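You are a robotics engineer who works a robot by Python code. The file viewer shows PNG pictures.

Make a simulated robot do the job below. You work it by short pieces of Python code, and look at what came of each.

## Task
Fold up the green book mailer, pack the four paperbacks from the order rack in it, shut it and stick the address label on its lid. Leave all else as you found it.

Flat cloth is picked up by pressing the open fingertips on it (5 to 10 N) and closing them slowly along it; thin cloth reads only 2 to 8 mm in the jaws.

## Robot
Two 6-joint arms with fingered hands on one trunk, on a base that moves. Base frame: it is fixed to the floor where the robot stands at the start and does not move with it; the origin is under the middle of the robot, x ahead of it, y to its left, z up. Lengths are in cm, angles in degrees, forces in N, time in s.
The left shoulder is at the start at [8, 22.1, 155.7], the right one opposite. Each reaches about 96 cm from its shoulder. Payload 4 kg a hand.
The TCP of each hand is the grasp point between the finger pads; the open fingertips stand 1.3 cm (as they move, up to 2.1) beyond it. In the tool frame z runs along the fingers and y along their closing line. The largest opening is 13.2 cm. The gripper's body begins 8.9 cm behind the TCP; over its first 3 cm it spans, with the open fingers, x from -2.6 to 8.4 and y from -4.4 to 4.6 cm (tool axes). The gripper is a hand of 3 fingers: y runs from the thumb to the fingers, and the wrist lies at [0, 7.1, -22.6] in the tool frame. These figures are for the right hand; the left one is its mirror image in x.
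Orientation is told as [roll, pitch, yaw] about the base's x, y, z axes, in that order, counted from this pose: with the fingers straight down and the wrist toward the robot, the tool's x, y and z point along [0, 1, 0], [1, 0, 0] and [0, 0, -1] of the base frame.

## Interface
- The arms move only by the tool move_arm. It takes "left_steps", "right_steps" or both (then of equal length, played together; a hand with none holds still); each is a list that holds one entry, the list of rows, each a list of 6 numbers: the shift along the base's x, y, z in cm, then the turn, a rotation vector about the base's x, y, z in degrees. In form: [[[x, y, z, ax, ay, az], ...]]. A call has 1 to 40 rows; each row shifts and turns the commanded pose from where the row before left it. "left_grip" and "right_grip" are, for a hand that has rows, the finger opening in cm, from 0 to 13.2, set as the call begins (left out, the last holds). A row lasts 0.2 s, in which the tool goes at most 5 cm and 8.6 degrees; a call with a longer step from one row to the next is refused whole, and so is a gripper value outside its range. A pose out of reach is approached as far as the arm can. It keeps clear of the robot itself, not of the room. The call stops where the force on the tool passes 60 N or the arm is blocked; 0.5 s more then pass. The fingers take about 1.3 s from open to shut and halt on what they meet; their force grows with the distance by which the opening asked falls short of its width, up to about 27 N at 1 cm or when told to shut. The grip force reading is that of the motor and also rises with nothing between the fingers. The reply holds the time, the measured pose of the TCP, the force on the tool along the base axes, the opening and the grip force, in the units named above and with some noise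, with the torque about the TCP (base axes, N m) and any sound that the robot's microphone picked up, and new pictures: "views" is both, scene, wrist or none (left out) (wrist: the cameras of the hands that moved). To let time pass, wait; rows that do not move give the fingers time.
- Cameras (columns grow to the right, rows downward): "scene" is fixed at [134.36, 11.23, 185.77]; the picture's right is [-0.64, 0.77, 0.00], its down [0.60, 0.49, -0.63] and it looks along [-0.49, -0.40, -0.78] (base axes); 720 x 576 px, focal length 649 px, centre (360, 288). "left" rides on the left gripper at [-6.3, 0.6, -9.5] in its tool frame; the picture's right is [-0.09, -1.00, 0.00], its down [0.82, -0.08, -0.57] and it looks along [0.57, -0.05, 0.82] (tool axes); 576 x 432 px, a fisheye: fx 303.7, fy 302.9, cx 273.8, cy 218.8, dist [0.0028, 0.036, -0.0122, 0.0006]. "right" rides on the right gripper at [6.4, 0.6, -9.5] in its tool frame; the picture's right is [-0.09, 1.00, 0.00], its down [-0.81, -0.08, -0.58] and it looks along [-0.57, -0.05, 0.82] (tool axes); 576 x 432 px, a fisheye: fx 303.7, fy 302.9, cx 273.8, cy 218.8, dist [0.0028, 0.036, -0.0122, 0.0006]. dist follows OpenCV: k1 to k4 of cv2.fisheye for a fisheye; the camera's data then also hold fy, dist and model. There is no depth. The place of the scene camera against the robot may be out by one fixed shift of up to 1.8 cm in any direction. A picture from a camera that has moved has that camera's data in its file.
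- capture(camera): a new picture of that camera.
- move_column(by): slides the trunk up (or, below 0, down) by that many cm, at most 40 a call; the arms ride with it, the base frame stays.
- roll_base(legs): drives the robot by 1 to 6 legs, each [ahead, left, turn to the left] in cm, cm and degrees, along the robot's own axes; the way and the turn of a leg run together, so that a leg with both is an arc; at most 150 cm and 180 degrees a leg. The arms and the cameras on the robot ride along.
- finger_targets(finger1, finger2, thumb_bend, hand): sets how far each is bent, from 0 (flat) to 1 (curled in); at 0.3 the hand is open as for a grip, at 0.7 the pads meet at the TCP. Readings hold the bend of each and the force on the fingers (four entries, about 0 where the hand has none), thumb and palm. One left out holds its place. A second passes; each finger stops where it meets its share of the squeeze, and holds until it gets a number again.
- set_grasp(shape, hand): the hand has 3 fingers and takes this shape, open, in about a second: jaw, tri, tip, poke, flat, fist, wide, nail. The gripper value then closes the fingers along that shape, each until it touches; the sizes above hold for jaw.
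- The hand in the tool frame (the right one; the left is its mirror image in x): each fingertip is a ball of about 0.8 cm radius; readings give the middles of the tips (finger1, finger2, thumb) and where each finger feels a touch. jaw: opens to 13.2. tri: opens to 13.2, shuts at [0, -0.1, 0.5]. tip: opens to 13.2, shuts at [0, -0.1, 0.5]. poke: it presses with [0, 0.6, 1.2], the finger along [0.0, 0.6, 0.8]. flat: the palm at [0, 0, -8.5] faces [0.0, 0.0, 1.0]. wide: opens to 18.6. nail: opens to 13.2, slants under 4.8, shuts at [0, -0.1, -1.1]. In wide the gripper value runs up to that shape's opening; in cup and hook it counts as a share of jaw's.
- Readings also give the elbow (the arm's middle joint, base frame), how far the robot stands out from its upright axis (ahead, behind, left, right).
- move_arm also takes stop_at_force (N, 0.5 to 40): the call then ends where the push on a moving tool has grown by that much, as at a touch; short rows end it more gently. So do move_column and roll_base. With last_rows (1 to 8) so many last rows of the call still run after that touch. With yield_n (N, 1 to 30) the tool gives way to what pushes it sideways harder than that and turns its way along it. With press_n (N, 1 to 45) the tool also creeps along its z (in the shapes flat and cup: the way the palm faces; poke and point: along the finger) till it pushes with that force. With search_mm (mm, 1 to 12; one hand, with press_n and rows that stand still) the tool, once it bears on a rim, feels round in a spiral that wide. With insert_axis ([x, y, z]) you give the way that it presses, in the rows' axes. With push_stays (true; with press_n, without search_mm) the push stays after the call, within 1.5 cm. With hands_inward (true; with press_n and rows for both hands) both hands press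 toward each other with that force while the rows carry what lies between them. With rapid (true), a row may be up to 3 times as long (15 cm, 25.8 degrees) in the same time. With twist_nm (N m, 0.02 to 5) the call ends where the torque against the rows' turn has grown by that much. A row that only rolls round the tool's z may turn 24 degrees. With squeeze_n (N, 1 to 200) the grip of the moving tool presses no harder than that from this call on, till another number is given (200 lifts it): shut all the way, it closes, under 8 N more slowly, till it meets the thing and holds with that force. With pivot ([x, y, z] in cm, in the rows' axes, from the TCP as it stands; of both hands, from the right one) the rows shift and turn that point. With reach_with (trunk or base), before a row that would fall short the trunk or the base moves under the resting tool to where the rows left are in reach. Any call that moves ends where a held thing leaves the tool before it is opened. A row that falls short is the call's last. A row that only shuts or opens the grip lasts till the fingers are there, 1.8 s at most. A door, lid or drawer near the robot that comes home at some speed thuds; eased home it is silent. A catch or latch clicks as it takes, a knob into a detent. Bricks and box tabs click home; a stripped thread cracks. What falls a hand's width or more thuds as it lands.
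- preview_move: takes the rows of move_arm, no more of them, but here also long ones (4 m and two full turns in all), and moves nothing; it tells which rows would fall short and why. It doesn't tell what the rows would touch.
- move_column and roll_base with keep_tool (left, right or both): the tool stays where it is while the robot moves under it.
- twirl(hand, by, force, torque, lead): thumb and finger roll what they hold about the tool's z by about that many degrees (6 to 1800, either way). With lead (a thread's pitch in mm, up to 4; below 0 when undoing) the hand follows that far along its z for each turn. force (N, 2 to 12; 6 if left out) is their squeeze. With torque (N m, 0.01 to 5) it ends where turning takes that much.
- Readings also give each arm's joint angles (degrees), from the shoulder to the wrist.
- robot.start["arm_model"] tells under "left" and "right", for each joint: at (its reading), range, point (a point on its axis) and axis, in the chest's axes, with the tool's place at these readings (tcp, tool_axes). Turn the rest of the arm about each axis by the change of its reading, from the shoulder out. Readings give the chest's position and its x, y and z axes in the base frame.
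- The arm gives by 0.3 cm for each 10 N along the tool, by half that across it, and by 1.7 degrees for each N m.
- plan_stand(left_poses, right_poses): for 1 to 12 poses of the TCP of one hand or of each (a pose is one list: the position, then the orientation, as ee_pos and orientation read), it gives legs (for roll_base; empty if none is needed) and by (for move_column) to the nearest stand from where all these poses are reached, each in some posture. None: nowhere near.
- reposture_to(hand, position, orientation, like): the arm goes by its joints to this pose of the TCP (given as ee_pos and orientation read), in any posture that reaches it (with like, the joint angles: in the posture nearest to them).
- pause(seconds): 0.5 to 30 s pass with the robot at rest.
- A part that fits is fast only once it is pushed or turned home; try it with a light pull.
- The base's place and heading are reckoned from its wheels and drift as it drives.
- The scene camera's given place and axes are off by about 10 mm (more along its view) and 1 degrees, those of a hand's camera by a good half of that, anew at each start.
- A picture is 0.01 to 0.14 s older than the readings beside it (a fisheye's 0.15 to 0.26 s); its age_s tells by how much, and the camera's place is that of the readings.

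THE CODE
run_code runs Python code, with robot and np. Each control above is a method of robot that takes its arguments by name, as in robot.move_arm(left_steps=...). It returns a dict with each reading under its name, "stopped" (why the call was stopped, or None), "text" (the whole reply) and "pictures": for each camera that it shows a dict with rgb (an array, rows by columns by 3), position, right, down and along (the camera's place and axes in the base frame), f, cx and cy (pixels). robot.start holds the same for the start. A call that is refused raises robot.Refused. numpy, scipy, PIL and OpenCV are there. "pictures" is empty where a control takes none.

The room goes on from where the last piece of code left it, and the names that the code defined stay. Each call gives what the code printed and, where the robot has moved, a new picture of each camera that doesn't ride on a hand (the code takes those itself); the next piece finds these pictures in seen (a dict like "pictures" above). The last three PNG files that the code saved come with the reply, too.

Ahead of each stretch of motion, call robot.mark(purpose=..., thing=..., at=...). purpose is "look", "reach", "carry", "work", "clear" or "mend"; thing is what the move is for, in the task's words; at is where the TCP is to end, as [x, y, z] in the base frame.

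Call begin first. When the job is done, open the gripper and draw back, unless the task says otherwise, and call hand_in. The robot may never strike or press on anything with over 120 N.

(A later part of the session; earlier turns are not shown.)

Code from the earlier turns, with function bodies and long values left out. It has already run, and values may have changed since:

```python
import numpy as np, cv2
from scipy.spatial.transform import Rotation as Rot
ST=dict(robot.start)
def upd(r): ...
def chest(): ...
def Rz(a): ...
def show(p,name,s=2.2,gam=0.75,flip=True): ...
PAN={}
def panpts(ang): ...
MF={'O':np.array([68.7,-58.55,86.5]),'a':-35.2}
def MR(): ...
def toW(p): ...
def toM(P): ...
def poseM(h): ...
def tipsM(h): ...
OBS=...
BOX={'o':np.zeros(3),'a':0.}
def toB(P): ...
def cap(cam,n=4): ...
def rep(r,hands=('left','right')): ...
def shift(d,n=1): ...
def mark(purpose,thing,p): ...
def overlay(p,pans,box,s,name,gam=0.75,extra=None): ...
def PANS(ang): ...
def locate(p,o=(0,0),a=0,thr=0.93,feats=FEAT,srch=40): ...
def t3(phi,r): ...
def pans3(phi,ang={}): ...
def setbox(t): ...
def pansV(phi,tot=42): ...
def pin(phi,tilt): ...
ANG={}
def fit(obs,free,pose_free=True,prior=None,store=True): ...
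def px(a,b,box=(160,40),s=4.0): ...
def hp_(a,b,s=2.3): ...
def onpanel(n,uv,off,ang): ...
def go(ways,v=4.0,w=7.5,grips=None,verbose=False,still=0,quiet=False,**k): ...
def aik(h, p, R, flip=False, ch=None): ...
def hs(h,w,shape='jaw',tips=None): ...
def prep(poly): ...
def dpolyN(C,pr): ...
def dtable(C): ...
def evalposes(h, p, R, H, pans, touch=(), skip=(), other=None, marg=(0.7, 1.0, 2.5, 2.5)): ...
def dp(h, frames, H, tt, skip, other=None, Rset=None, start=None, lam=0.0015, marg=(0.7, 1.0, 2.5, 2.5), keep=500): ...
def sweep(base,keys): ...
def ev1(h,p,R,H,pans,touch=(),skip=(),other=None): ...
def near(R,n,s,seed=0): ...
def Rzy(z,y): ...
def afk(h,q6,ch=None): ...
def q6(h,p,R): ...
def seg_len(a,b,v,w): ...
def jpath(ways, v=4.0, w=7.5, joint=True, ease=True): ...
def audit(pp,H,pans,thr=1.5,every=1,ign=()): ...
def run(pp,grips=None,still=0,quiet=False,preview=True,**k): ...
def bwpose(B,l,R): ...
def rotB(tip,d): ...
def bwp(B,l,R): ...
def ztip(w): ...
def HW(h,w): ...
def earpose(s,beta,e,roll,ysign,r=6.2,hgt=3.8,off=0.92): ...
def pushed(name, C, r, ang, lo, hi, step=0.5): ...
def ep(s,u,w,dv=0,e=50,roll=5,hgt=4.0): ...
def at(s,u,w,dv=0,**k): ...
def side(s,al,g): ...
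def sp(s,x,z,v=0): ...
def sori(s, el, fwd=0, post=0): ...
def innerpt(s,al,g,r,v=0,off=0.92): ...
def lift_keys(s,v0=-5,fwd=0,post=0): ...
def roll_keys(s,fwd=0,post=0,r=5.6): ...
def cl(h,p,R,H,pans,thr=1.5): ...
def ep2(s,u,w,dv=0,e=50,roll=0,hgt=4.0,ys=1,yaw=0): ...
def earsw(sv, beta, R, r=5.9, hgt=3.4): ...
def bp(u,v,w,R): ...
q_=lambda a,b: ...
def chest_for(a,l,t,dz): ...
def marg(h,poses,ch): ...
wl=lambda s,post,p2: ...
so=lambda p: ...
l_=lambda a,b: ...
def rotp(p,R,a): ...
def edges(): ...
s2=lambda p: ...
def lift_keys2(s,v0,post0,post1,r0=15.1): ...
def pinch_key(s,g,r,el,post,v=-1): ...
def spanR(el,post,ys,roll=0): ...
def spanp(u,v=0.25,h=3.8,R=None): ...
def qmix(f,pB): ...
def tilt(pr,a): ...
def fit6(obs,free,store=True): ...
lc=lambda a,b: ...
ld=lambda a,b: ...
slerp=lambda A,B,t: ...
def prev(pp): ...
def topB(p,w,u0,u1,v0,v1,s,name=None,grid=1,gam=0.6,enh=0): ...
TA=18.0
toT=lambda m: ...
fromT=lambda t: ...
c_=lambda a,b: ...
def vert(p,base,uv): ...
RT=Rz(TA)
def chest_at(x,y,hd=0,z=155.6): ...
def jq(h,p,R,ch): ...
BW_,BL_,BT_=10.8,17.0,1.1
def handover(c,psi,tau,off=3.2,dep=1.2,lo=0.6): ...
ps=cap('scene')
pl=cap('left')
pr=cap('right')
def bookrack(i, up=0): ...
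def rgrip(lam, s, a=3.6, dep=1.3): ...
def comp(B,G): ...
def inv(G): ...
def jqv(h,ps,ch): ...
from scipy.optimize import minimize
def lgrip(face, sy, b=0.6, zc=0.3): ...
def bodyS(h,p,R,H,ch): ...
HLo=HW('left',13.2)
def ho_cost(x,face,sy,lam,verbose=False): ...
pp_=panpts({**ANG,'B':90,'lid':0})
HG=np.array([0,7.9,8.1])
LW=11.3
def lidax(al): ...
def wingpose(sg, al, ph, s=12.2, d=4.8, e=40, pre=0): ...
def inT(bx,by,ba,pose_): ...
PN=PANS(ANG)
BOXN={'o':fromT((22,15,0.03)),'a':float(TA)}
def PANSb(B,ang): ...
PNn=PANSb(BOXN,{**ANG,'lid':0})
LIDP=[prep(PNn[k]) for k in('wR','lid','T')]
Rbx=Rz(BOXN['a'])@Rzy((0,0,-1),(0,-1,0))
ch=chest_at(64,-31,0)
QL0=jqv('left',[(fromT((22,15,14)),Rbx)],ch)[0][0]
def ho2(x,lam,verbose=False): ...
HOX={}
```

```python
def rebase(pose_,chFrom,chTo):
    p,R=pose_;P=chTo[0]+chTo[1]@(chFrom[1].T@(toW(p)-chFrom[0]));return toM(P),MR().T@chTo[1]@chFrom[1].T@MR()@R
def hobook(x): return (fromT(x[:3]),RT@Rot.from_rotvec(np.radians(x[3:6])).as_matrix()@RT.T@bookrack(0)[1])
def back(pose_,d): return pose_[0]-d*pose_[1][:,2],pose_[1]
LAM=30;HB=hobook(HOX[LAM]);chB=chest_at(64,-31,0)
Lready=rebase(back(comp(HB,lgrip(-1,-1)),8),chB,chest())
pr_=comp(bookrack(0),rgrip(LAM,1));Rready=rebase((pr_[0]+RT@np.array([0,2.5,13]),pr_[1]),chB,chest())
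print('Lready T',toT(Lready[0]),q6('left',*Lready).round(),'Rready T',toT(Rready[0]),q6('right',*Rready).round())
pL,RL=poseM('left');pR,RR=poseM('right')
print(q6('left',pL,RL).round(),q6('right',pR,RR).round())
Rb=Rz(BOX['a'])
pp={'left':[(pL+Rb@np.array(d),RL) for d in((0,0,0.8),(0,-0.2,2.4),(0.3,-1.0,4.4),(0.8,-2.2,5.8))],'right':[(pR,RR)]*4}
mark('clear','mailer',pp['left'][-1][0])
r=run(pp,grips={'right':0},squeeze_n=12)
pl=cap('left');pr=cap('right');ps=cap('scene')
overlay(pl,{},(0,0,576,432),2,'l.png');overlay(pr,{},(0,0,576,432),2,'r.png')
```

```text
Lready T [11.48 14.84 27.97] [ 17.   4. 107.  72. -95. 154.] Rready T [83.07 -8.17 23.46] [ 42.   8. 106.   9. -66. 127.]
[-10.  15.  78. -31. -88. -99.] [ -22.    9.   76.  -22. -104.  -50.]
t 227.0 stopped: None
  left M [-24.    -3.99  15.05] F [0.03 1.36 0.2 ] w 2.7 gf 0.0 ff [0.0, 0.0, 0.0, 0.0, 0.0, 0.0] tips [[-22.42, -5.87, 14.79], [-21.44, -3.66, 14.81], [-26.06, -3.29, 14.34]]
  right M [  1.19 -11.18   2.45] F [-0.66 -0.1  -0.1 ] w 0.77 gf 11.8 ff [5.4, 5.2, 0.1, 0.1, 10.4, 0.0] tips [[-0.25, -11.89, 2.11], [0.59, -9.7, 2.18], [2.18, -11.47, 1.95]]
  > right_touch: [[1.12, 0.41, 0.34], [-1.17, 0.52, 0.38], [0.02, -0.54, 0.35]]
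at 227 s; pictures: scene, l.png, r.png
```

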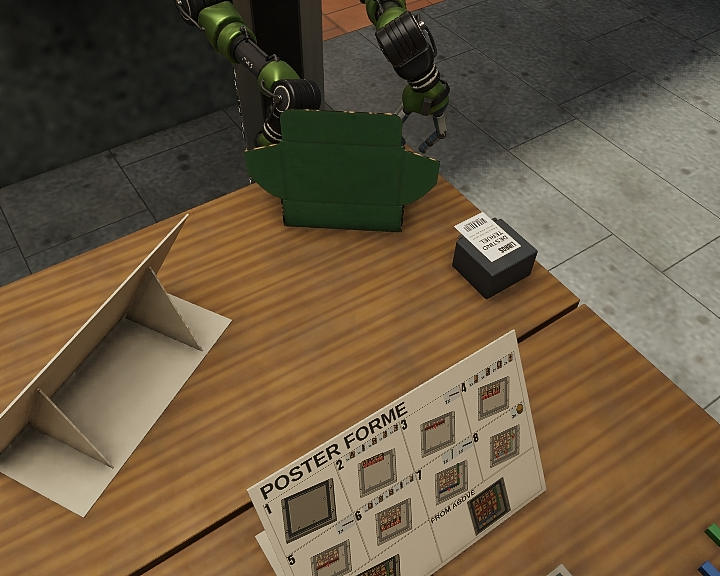

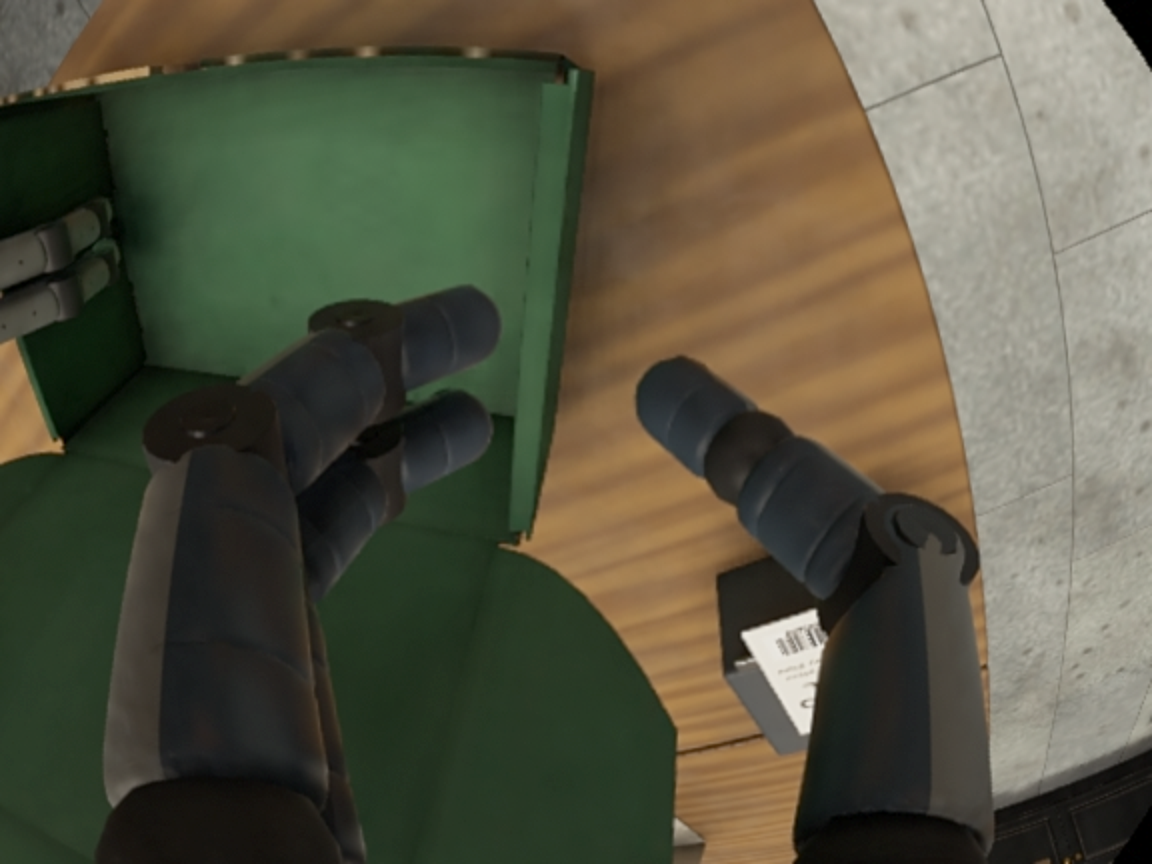

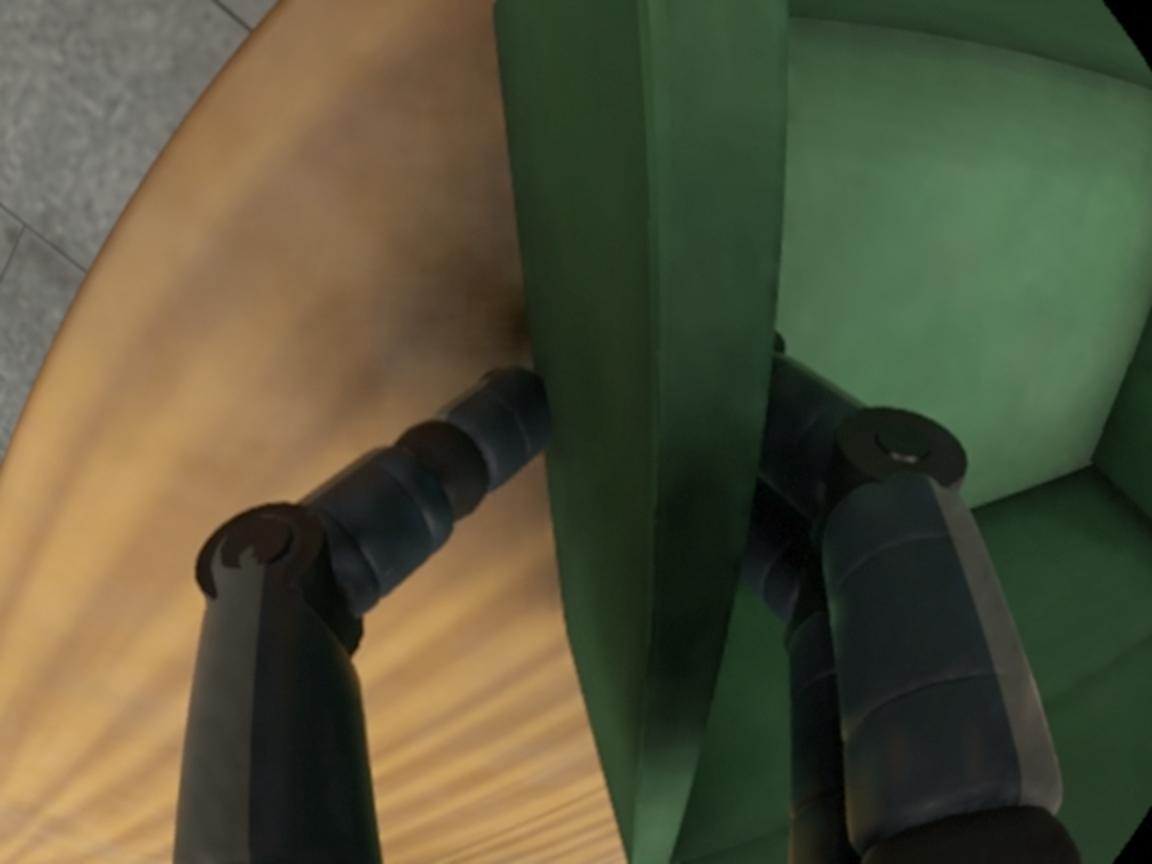

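```python
Lready=rebase(back(comp(HB,lgrip(-1,-1)),8),chB,chest());Lready=(Lready[0]+Rz(0)@np.array([0,-4.,0]),Lready[1])
pL,RL=poseM('left');pR,RR=poseM('right')
o0=BOX['o'].copy();a0=BOX['a'];o1=BOXN['o'];a1=BOXN['a']
def boxat(t): return {'o':o0+(o1-o0)*t,'a':a0+(a1-a0)*t}
def withbox(t,pose_):
    B=boxat(t);Q=Rz(B['a']-a0);return B['o']+Q@(pose_[0]-o0),Q@pose_[1]
qa=q6('left',pL,RL);qb=q6('left',*Lready);print(qa.round(),qb.round())
qm=qa+(qb-qa)*0.3;pm,Rm=afk('left',qm);print('mid T',toT(pm),toT(pL))
Lmid=(fromT((8,8,22)),Rm)
ppl=jpath({'left':[Lmid,Lready]},v=4,w=8.2)['left'];print(len(ppl))
n=11
ts=[0,0]+list((1-np.cos(np.linspace(0,np.pi,n-1)[1:]))/2)
ppA={'left':ppl[:n],'right':[withbox(t,(pR,RR)) for t in ts]}
audit(ppA,{'left':HW('left',2.7),'right':HW('right',0.8)},lambda f:{k:v for k,v in PANSb(boxat(ts[int(round(f*(n-1)))]),ANG).items() if k in('lid','wL','wR','T','PL','F')},2.5,ign=('table',))
print(prev(ppA),[round(seg_len(a,b,5,8.6),2) for a,b in zip(ppA['right'],ppA['right'][1:])])
```

```text
[ -11.   11.   93.  -32.  -98. -104.] [ 18.  -2. 114.  73. -97. 154.]
mid T [14.54 30.82 18.7 ] [11.21 23.5  15.05]
36
left 11 rows ok True qmin [ -11.  -29.   96.  -30. -100. -100.] qmax [ -8.   8. 138.  -2. -98. -24.]
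right 11 rows ok True qmin [ -23.    8.   69.  -29. -104.  -84.] qmax [-20.  14.  77. -22. -84. -50.]
every row is in reach [np.float64(0.0), np.float64(0.13), np.float64(0.38), np.float64(0.58), np.float64(0.71), np.float64(0.76), np.float64(0.71), np.float64(0.58), np.float64(0.38), np.float64(0.13)]
at 227 s; pictures: scene
```

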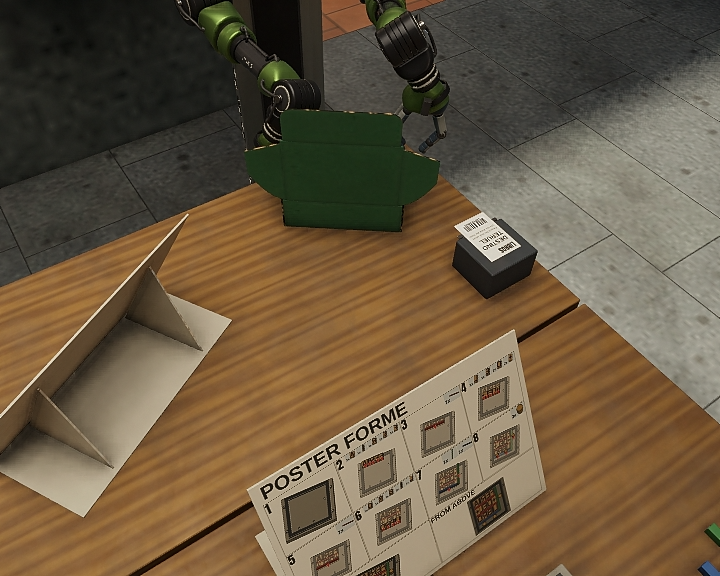

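```python
Lmid=(fromT((9,14,22)),Rm)
ppl=jpath({'left':[Lmid,Lready]},v=4,w=8.2)['left'];print(len(ppl))
ppA={'left':ppl[:n],'right':[withbox(t,(pR,RR)) for t in ts]}
audit(ppA,{'left':HW('left',2.7),'right':HW('right',0.8)},lambda f:{k:v for k,v in PANSb(boxat(ts[int(round(f*(n-1)))]),ANG).items() if k in('lid','wL','wR','T','PL','F')},2.5,ign=('table',))
mm=min(min(v for v in cl('left',*x,HW('left',2.7),{k:v for k,v in PANSb(boxat(t),ANG).items() if k in('lid','wL','T')},50)[2].values()) for x,t in zip(ppA['left'],ts));print('min',mm)
if mm>2:
    mark('work','mailer',ppA['right'][-1][0])
    r=run(ppA)
    BOX.update(BOXN);ps=cap('scene');pl=cap('left')
    overlay(ps,PANS(ANG),(230,90,470,250),5,'a.png');overlay(pl,PANS(ANG),(0,0,576,432),2,'l.png')
```

```text
36
left 11 rows ok True qmin [ -11.  -18.   96.  -30. -103. -101.] qmax [ -4.   9. 131.  -2. -98. -28.]
right 11 rows ok True qmin [ -23.    8.   69.  -29. -104.  -84.] qmax [-20.  14.  77. -22. -84. -50.]
min 7.1
t 229.7 stopped: None
  left M [-23.12 -13.93  21.97] F [ 0.02 -0.72  0.1 ] w 2.7 gf 0.0 ff [0.1, 0.0, 0.0, 0.0, 0.0, 0.1] tips [[-20.92, -12.97, 23.11], [-23.02, -11.72, 23.33], [-23.87, -14.91, 20.05]]
  right M [ 1.41 -5.76  2.61] F [-0.37  0.35  0.5 ] w 0.75 gf 12.3 ff [6.1, 4.4, 0.0, 0.0, 10.5, 0.0] tips [[0.69, -7.2, 2.28], [0.03, -4.95, 2.34], [2.37, -5.39, 2.11]]
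  > right_touch: [[1.2, 0.53, 0.4], [-1.11, 0.37, 0.37], [0.0, -0.49, 0.39]]
at 230 s; pictures: scene, a.png, l.png
```

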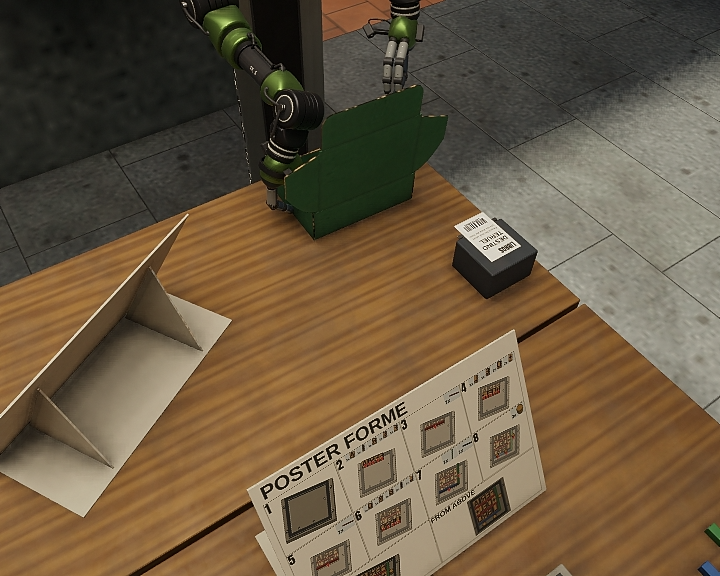

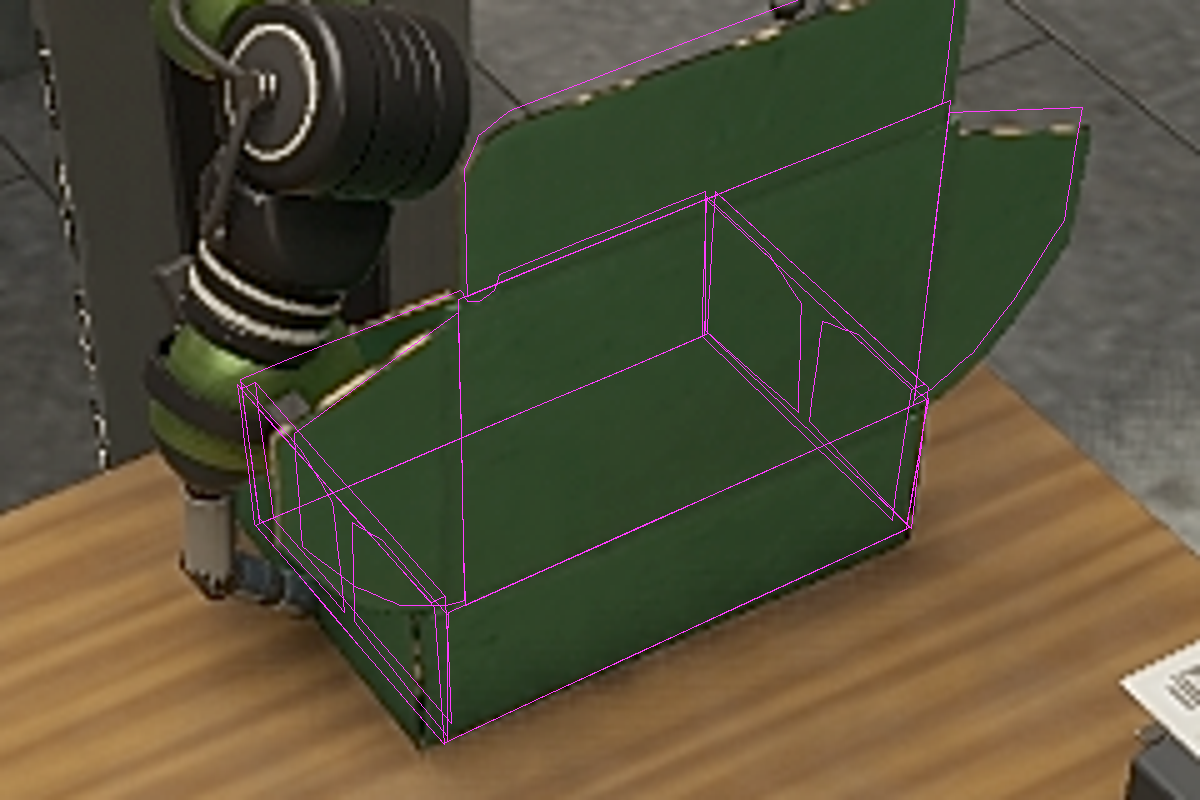

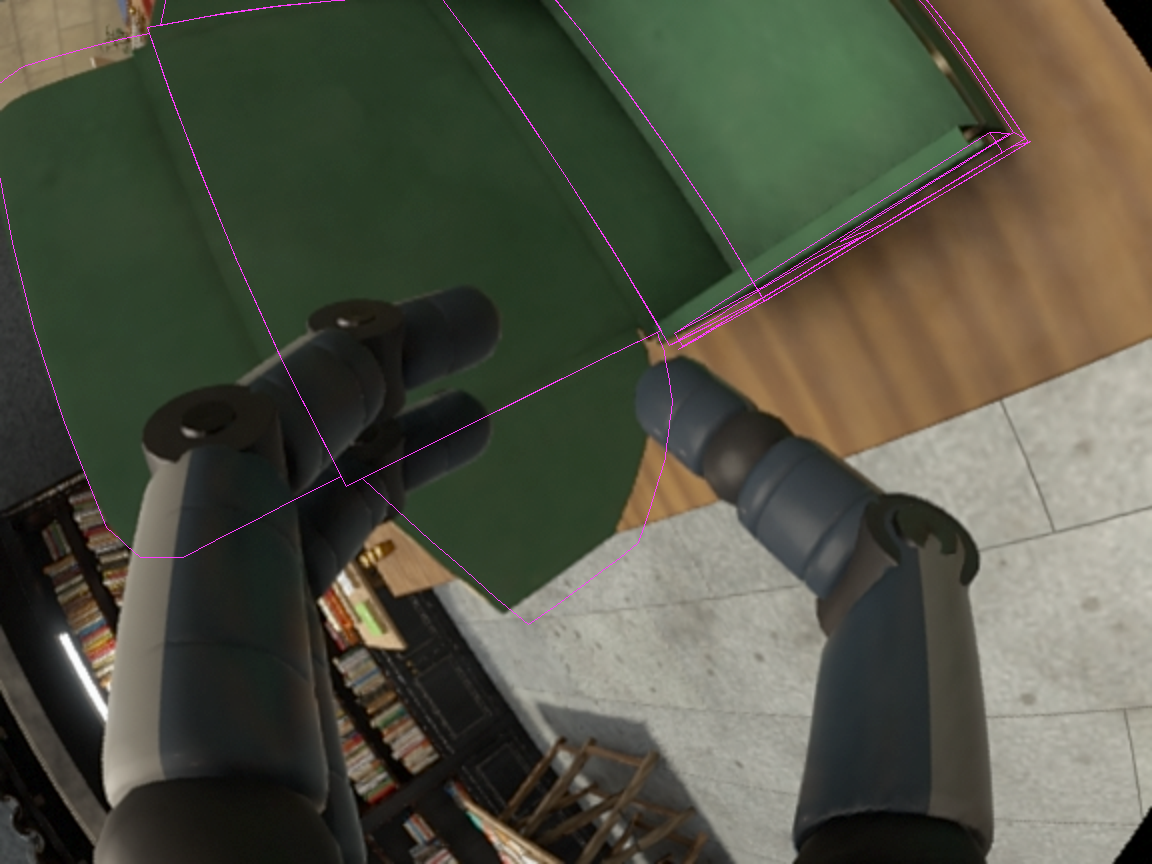

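```python
pL,RL=poseM('left');pR,RR=poseM('right')
up=np.array([0,0,1.])
qa=q6('right',pR+9.5*up,RR);qb=q6('right',*Rready);print(qa.round(),qb.round())
Rm1=afk('right',qa+(qb-qa)*0.25)[1];Rm2=afk('right',qa+(qb-qa)*0.6)[1]
print(toT(afk('right',qa+(qb-qa)*0.25)[0]),toT(afk('right',qa+(qb-qa)*0.6)[0]))
ppr=jpath({'right':[(pR+5*up,RR),(pR+9.5*up,RR),(fromT((47,8,18)),Rm1),(fromT((66,1,22)),Rm2),Rready]},v=[3,3.5,4,4,4],w=8.2)['right']
ppr=[(pR,RR)]*2+ppr
ppl=jpath({'left':[Lready]},v=4,w=8.2*25/ (len(ppr)-3))['left']
while len(ppl)<len(ppr): ppl.append(ppl[-1])
print(len(ppr),len(ppl))
ppB={'left':ppl[:len(ppr)],'right':ppr}
audit(ppB,{'left':HW('left',2.7),'right':HW('right',3.2)},{k:v for k,v in PANS(ANG).items() if k in('lid','wL','wR','T','PR','F')},2.5,ign=())
print(prev(ppB))
```

```text
[-21.  12.  87. -30. -99. -92.] [ 42.   7. 106.   9. -66. 127.]
[49.25 22.72 17.  ] [75.08 12.49 24.96]
41 41
left 41 rows ok True qmin [  -4.  -18.  113.   -0. -103.  -25.] qmax [ 18.  -2. 131.  73. -97. 154.]
right 41 rows ok True qmin [-21. -14.  69. -29. -99. -92.] qmax [ 42.  14. 118.   9. -66. 127.]
  0  R{'table': 1.0, 'PR': 0.8}
  1  R{'table': 1.0, 'PR': 0.8}
  2  R{'PR': 1.3}
  3  R{'PR': 0.8}
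  4  R{'PR': 1.7}
  9  L{'wL': 2.5}
  10  L{'wL': 2.3}
  11  L{'wL': 2.0}
  12  L{'wL': 1.8}
  13  L{'wL': 1.6}
  14  L{'wL': 1.6}
  15  L{'wL': 1.5}
  16  L{'wL': 1.6}
  17  L{'wL': 1.8}
  18  L{'wL': 2.0}
  19  L{'wL': 2.3}
Traceback (most recent call last):
  File "code170", line 14, in <module>
    print(prev(ppB))
          ~~~~^^^^^
  File "code138", line 2, in prev
    return robot.preview_move(**{h+'_steps':[torows(pose(h),[W(*x) for x in pp[h]])] for h in pp})['text'].split('\n')[0]
           ~~~~~~~~~~~~~~~~~~^^^^^^^^^^^^^^^^^^^^^^^^^^^^^^^^^^^^^^^^^^^^^^^^^^^^^^^^^^^^^^^^^^^^^
Refused: the rows must be a list of 1 to 40 entries
at 230 s; pictures: none, as the robot has not moved
```

```python
ppr=jpath({'right':[(pR+5*up,RR),(pR+9.5*up,RR),(fromT((47,9,18)),Rm1),(fromT((67,3,23)),Rm2),Rready]},v=[3.5,4,4.5,4.5,4.5],w=8.35)['right']
ppr=[(pR,RR)]*2+ppr
qa=q6('left',pL,RL);qb=q6('left',*Lready);pm,Rm=afk('left',(qa+qb)/2)
ppl=jpath({'left':[(pm+RT@np.array([0,-4.,0]),Rm),Lready]},v=4,w=5.8)['left']
print(len(ppr),len(ppl))
while len(ppl)<len(ppr): ppl.append(ppl[-1])
ppB={'left':ppl,'right':ppr}
audit(ppB,{'left':HW('left',2.7),'right':HW('right',3.2)},{k:v for k,v in PANS(ANG).items() if k in('lid','wL','wR','T','PR','F')},2.5,ign=())
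mm=min(min(cl('left',*x,HW('left',2.7),{k:v for k,v in PANS(ANG).items() if k in('lid','wL','T')},50)[2].values()) for x in ppl);print(mm)
if len(ppr)<=40 and mm>3:
    mark('clear','mailer',Rready[0])
    r=run(ppB,grips={'right':3.2})
```

```text
40 36
left 40 rows ok True qmin [  -4.  -18.  113.   -0. -103.  -25.] qmax [ 18.  -2. 131.  73. -97. 154.]
right 40 rows ok True qmin [-21. -10.  69. -30. -99. -92.] qmax [ 42.  14. 117.   9. -66. 127.]
  0  R{'table': 1.0, 'PR': 0.8}
  1  R{'table': 1.0, 'PR': 0.8}
  2  R{'PR': 1.3}
  3  R{'PR': 0.5}
4.5
t 239.0 stopped: None
  left M [-21.04 -15.9   27.96] F [ 0.98  0.69 -0.4 ] w 2.7 gf 0.1 ff [0.1, 0.1, 0.1, 0.0, 0.0, 0.0] tips [[-22.51, -16.91, 26.0], [-21.47, -18.43, 27.6], [-19.46, -14.31, 28.4]]
  right M [ 54.28 -11.77  23.41] F [-0.56  0.46  0.5 ] w 3.24 gf 0.1 ff [0.0, 0.0, 0.0, 0.1, 0.1, 0.0] tips [[55.48, -14.23, 23.55], [53.49, -14.17, 22.4], [54.49, -9.3, 23.05]]
at 239 s; pictures: scene
```

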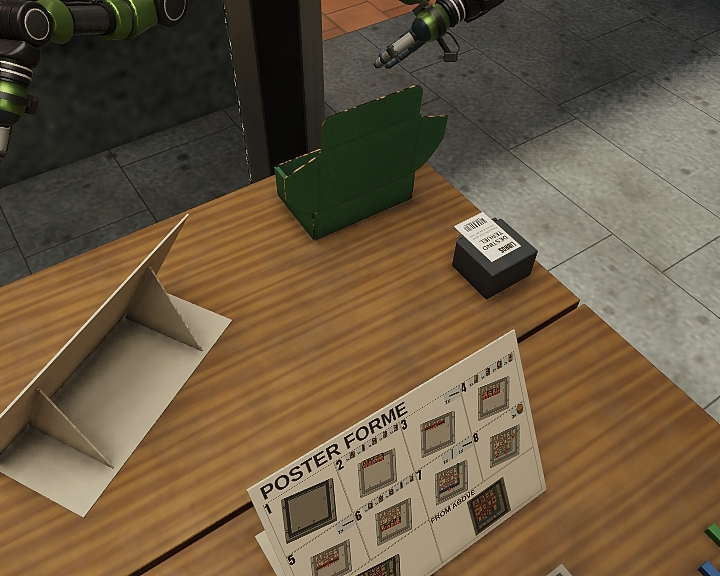

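```python
ps=cap('scene');pl=cap('left');pr=cap('right');ps_pre=ps;pl_pre=pl;pr_pre=pr
overlay(pl,PANS(ANG),(0,0,576,432),2,'l.png')
show(pr,'r.png',2.2,0.6,False)
overlay(ps,PANS(ANG),(250,70,470,250),5.5,'a.png')
print(ST['stands out'])
```

```text
[52.6, 29.0, 39.3, 64.0]
at 239 s; pictures: l.png, r.png, a.png
```

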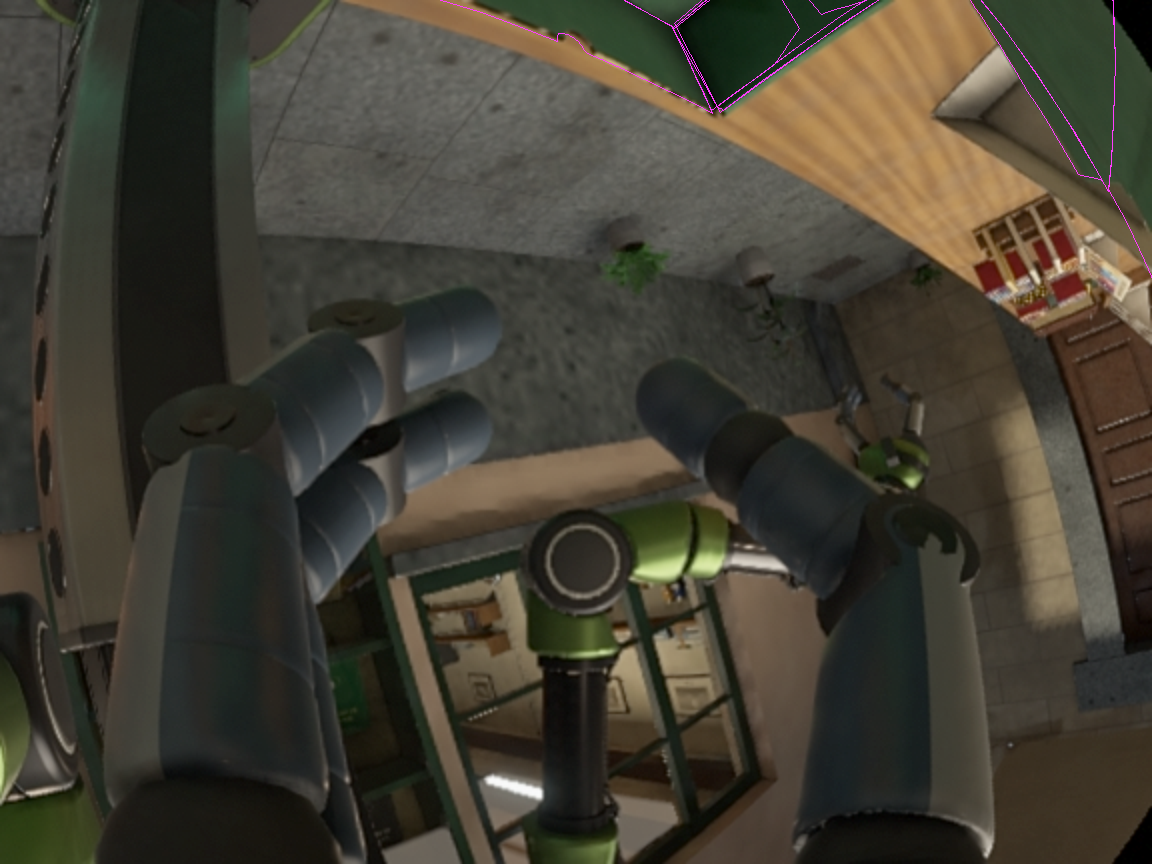

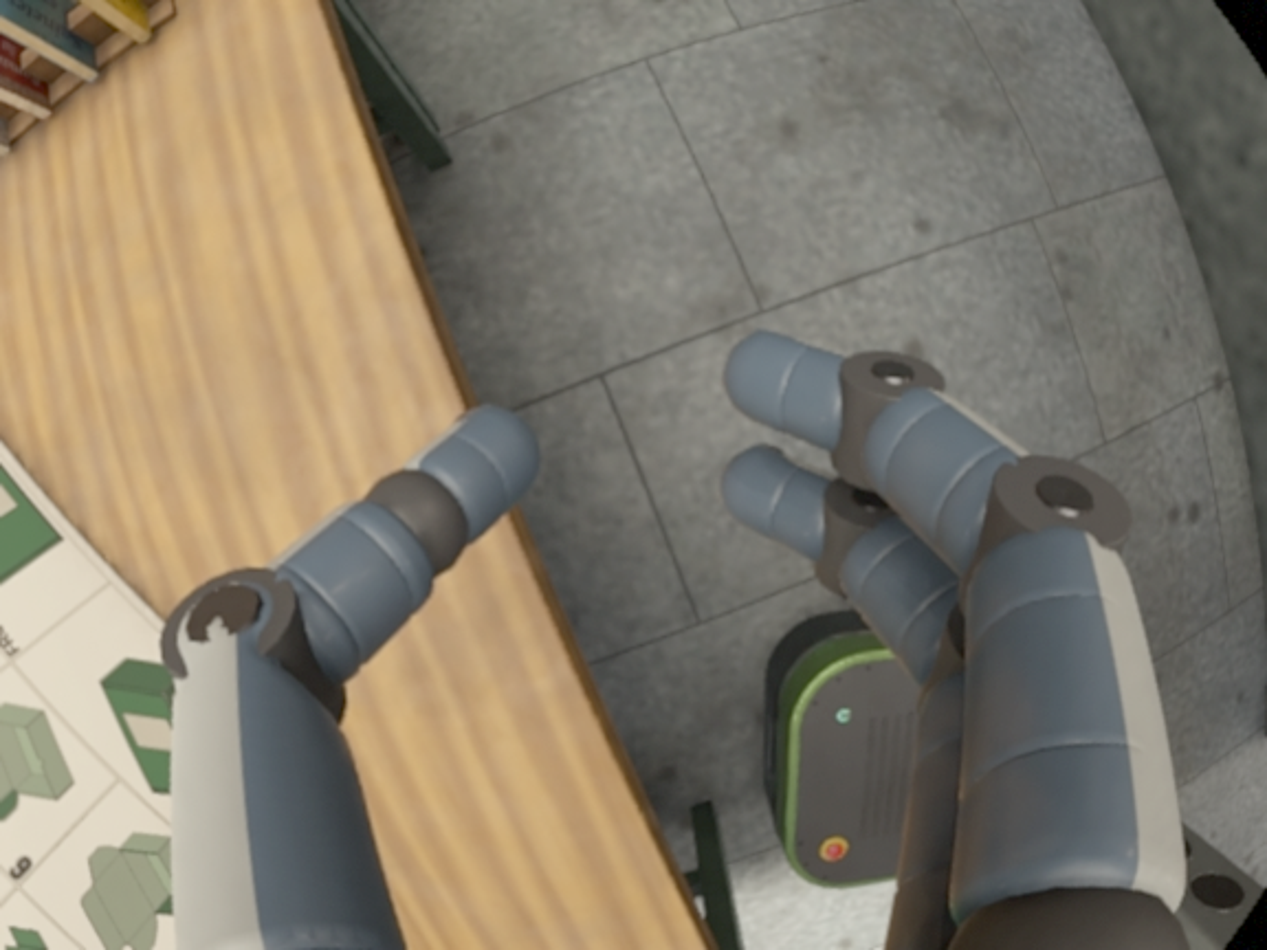

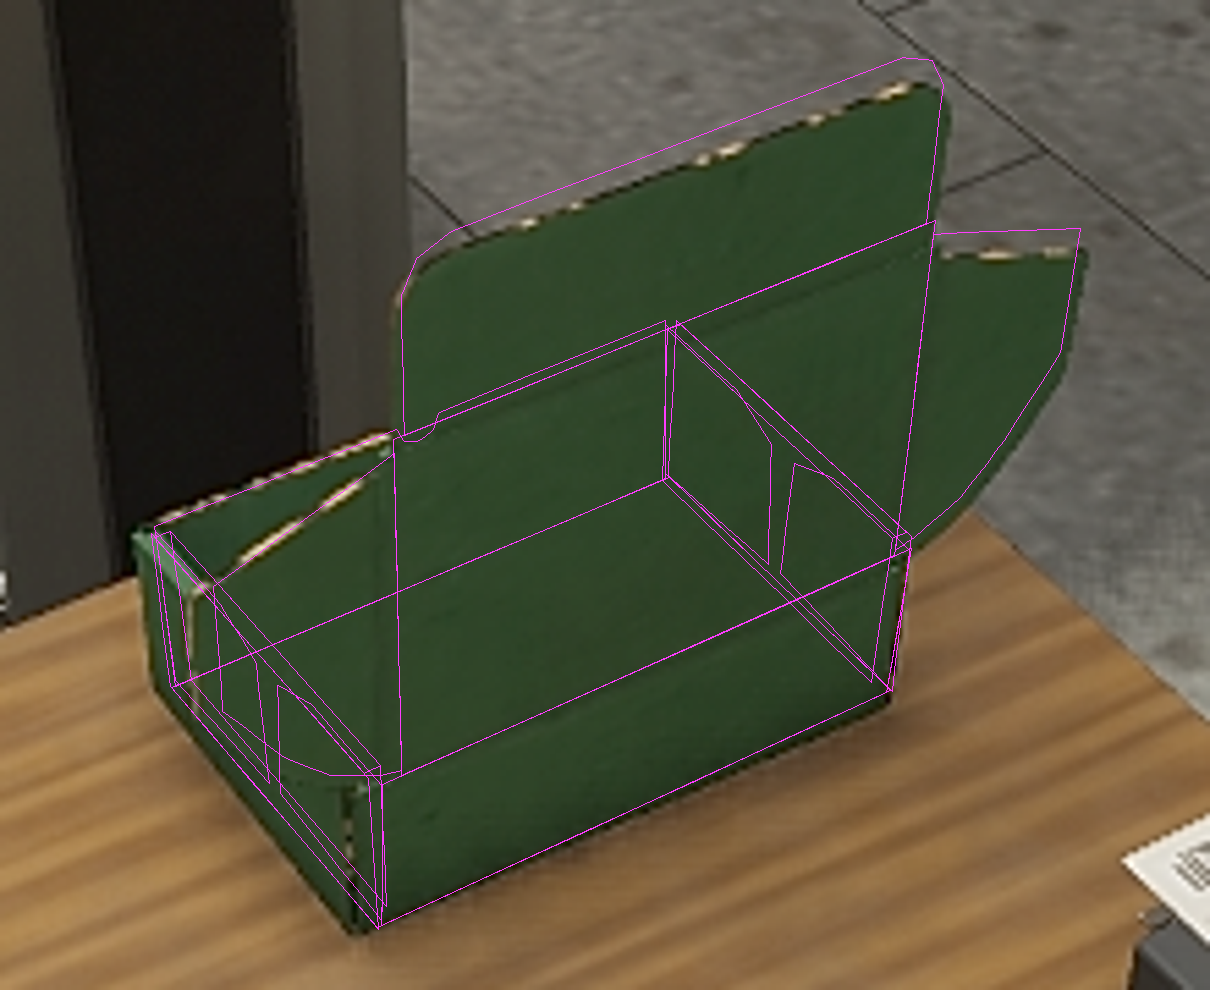

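```python
def baseT():
    x,y,hd=ST['robot x, y, heading'];t=toT(toM((x,y,MF['O'][2])));return t[0],t[1],hd-(MF['a']+TA+90)
def legto(x,y,hd):
    x0,y0,h0=baseT();dh=hd-h0;m=np.radians(h0+dh/2);d=np.array([x-x0,y-y0])/np.sinc(dh/360)
    return [float(d@[-np.sin(m),np.cos(m)]),float(d@[-np.cos(m),-np.sin(m)]),float(dh)]
def simdrive(leg,H,pans):
    x0,y0,h0=baseT();c0=chest_at(x0,y0,h0);x,y,hd=x0,y0,h0;worst={}
    S_={h:cl(h,*poseM(h),H[h],{},0)[3] for h in H}
    for i in range(40):
        m=np.radians(hd+leg[2]/80);x+=(-np.sin(m)*leg[0]-np.cos(m)*leg[1])/40;y+=(np.cos(m)*leg[0]-np.sin(m)*leg[1])/40;hd+=leg[2]/40
        c=chest_at(x,y,hd)
        for h in H:
            C=np.array([rebase((p_,np.eye(3)),c0,c)[0] for p_ in S_[h][0]])
            for k,pl_ in {**pans,**OBS}.items(): worst[h,k]=min(worst.get((h,k),99),float((dpolyN(C,prep(pl_))-S_[h][1]).min()))
    return {k:round(v,1) for k,v in worst.items() if v<10}
leg=legto(64,-31,0);print(baseT(),leg)
wd=simdrive(leg,{'left':HW('left',2.7),'right':HW('right',3.2)},{k:v for k,v in PANS(ANG).items() if k in('lid','wL','wR','T')});print(wd)
if min(wd.values())>3:
    mark('reach','paperbacks',pr_[0]+RT@np.array([0,2.5,13]))
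    r=upd(robot.roll_base(legs=[leg]));rep(r);print(baseT())
```

```text
(np.float64(10.442538388233814), np.float64(-32.745667184959004), -18.314645222948585) [10.290622283368025, -52.821654185148105, 18.314645222948585]
{('left', 'lid'): 7.1, ('left', 'wR'): 8.7, ('left', 'wL'): 7.6, ('left', 'T'): 3.4}
t 242.4 stopped: None
  left M [16.32 -3.72 27.99] F [-0.18 -0.61 -0.8 ] w 2.7 gf 0.2 ff [0.1, 0.0, 0.0, 0.0, 0.0, 0.1] tips [[15.24, -5.13, 26.02], [16.71, -6.26, 27.63], [17.33, -1.72, 28.43]]
  right M [86.71 23.46 23.4 ] F [-0.2   0.11 -0.1 ] w 3.24 gf 0.0 ff [0.0, 0.0, 0.0, 0.0, 0.0, 0.0] tips [[88.61, 21.49, 23.55], [86.7, 20.94, 22.39], [86.15, 25.87, 23.04]]
(np.float64(63.74887546921413), np.float64(-30.432719496639127), -0.014645222948587389)
at 242 s; pictures: scene
```

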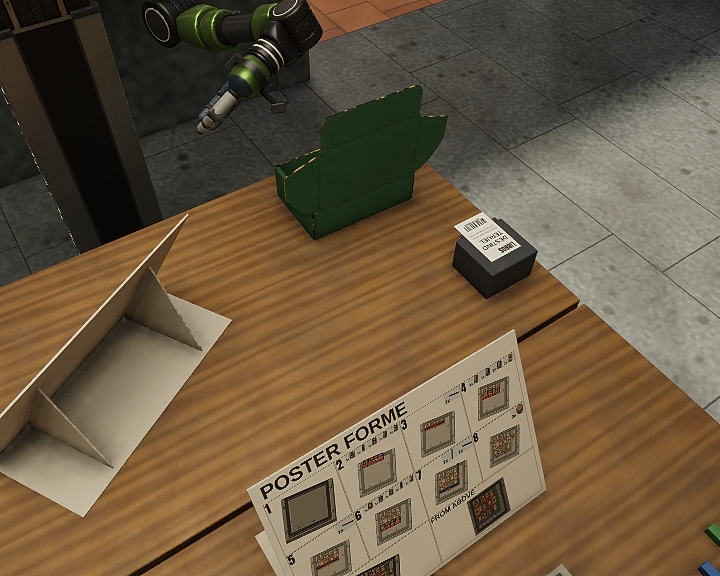

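```python
pr_w=cap('right')
r=upd(robot.set_grasp(shape='jaw',hand='right'))
ps=cap('scene');pl=cap('left');pr=cap('right');RK0=pr
def bookpoly(B,L=None,Wd=None,t=None):
    L=L or BL_;Wd=Wd or BW_;t=t or BT_
    c=lambda a,b,d:B[0]+B[1]@np.array([a*L/2,b*Wd/2,d*t/2])
    return {'f':np.array([c(-1,-1,1),c(1,-1,1),c(1,1,1),c(-1,1,1)]),'b':np.array([c(-1,-1,-1),c(1,-1,-1),c(1,1,-1),c(-1,1,-1)])}
P_={}
for i in range(4): P_.update({k+str(i):v for k,v in bookpoly(bookrack(i)).items()})
overlay(pr,P_,(0,0,576,432),2.4,'r.png');show(pr,'b.png',2.4,0.75,False)
overlay(ps,{},(160,40,320,160),7,'a.png',extra=tipsM('left'))
```

```text
at 243 s; pictures: scene, r.png, b.png, a.png
```

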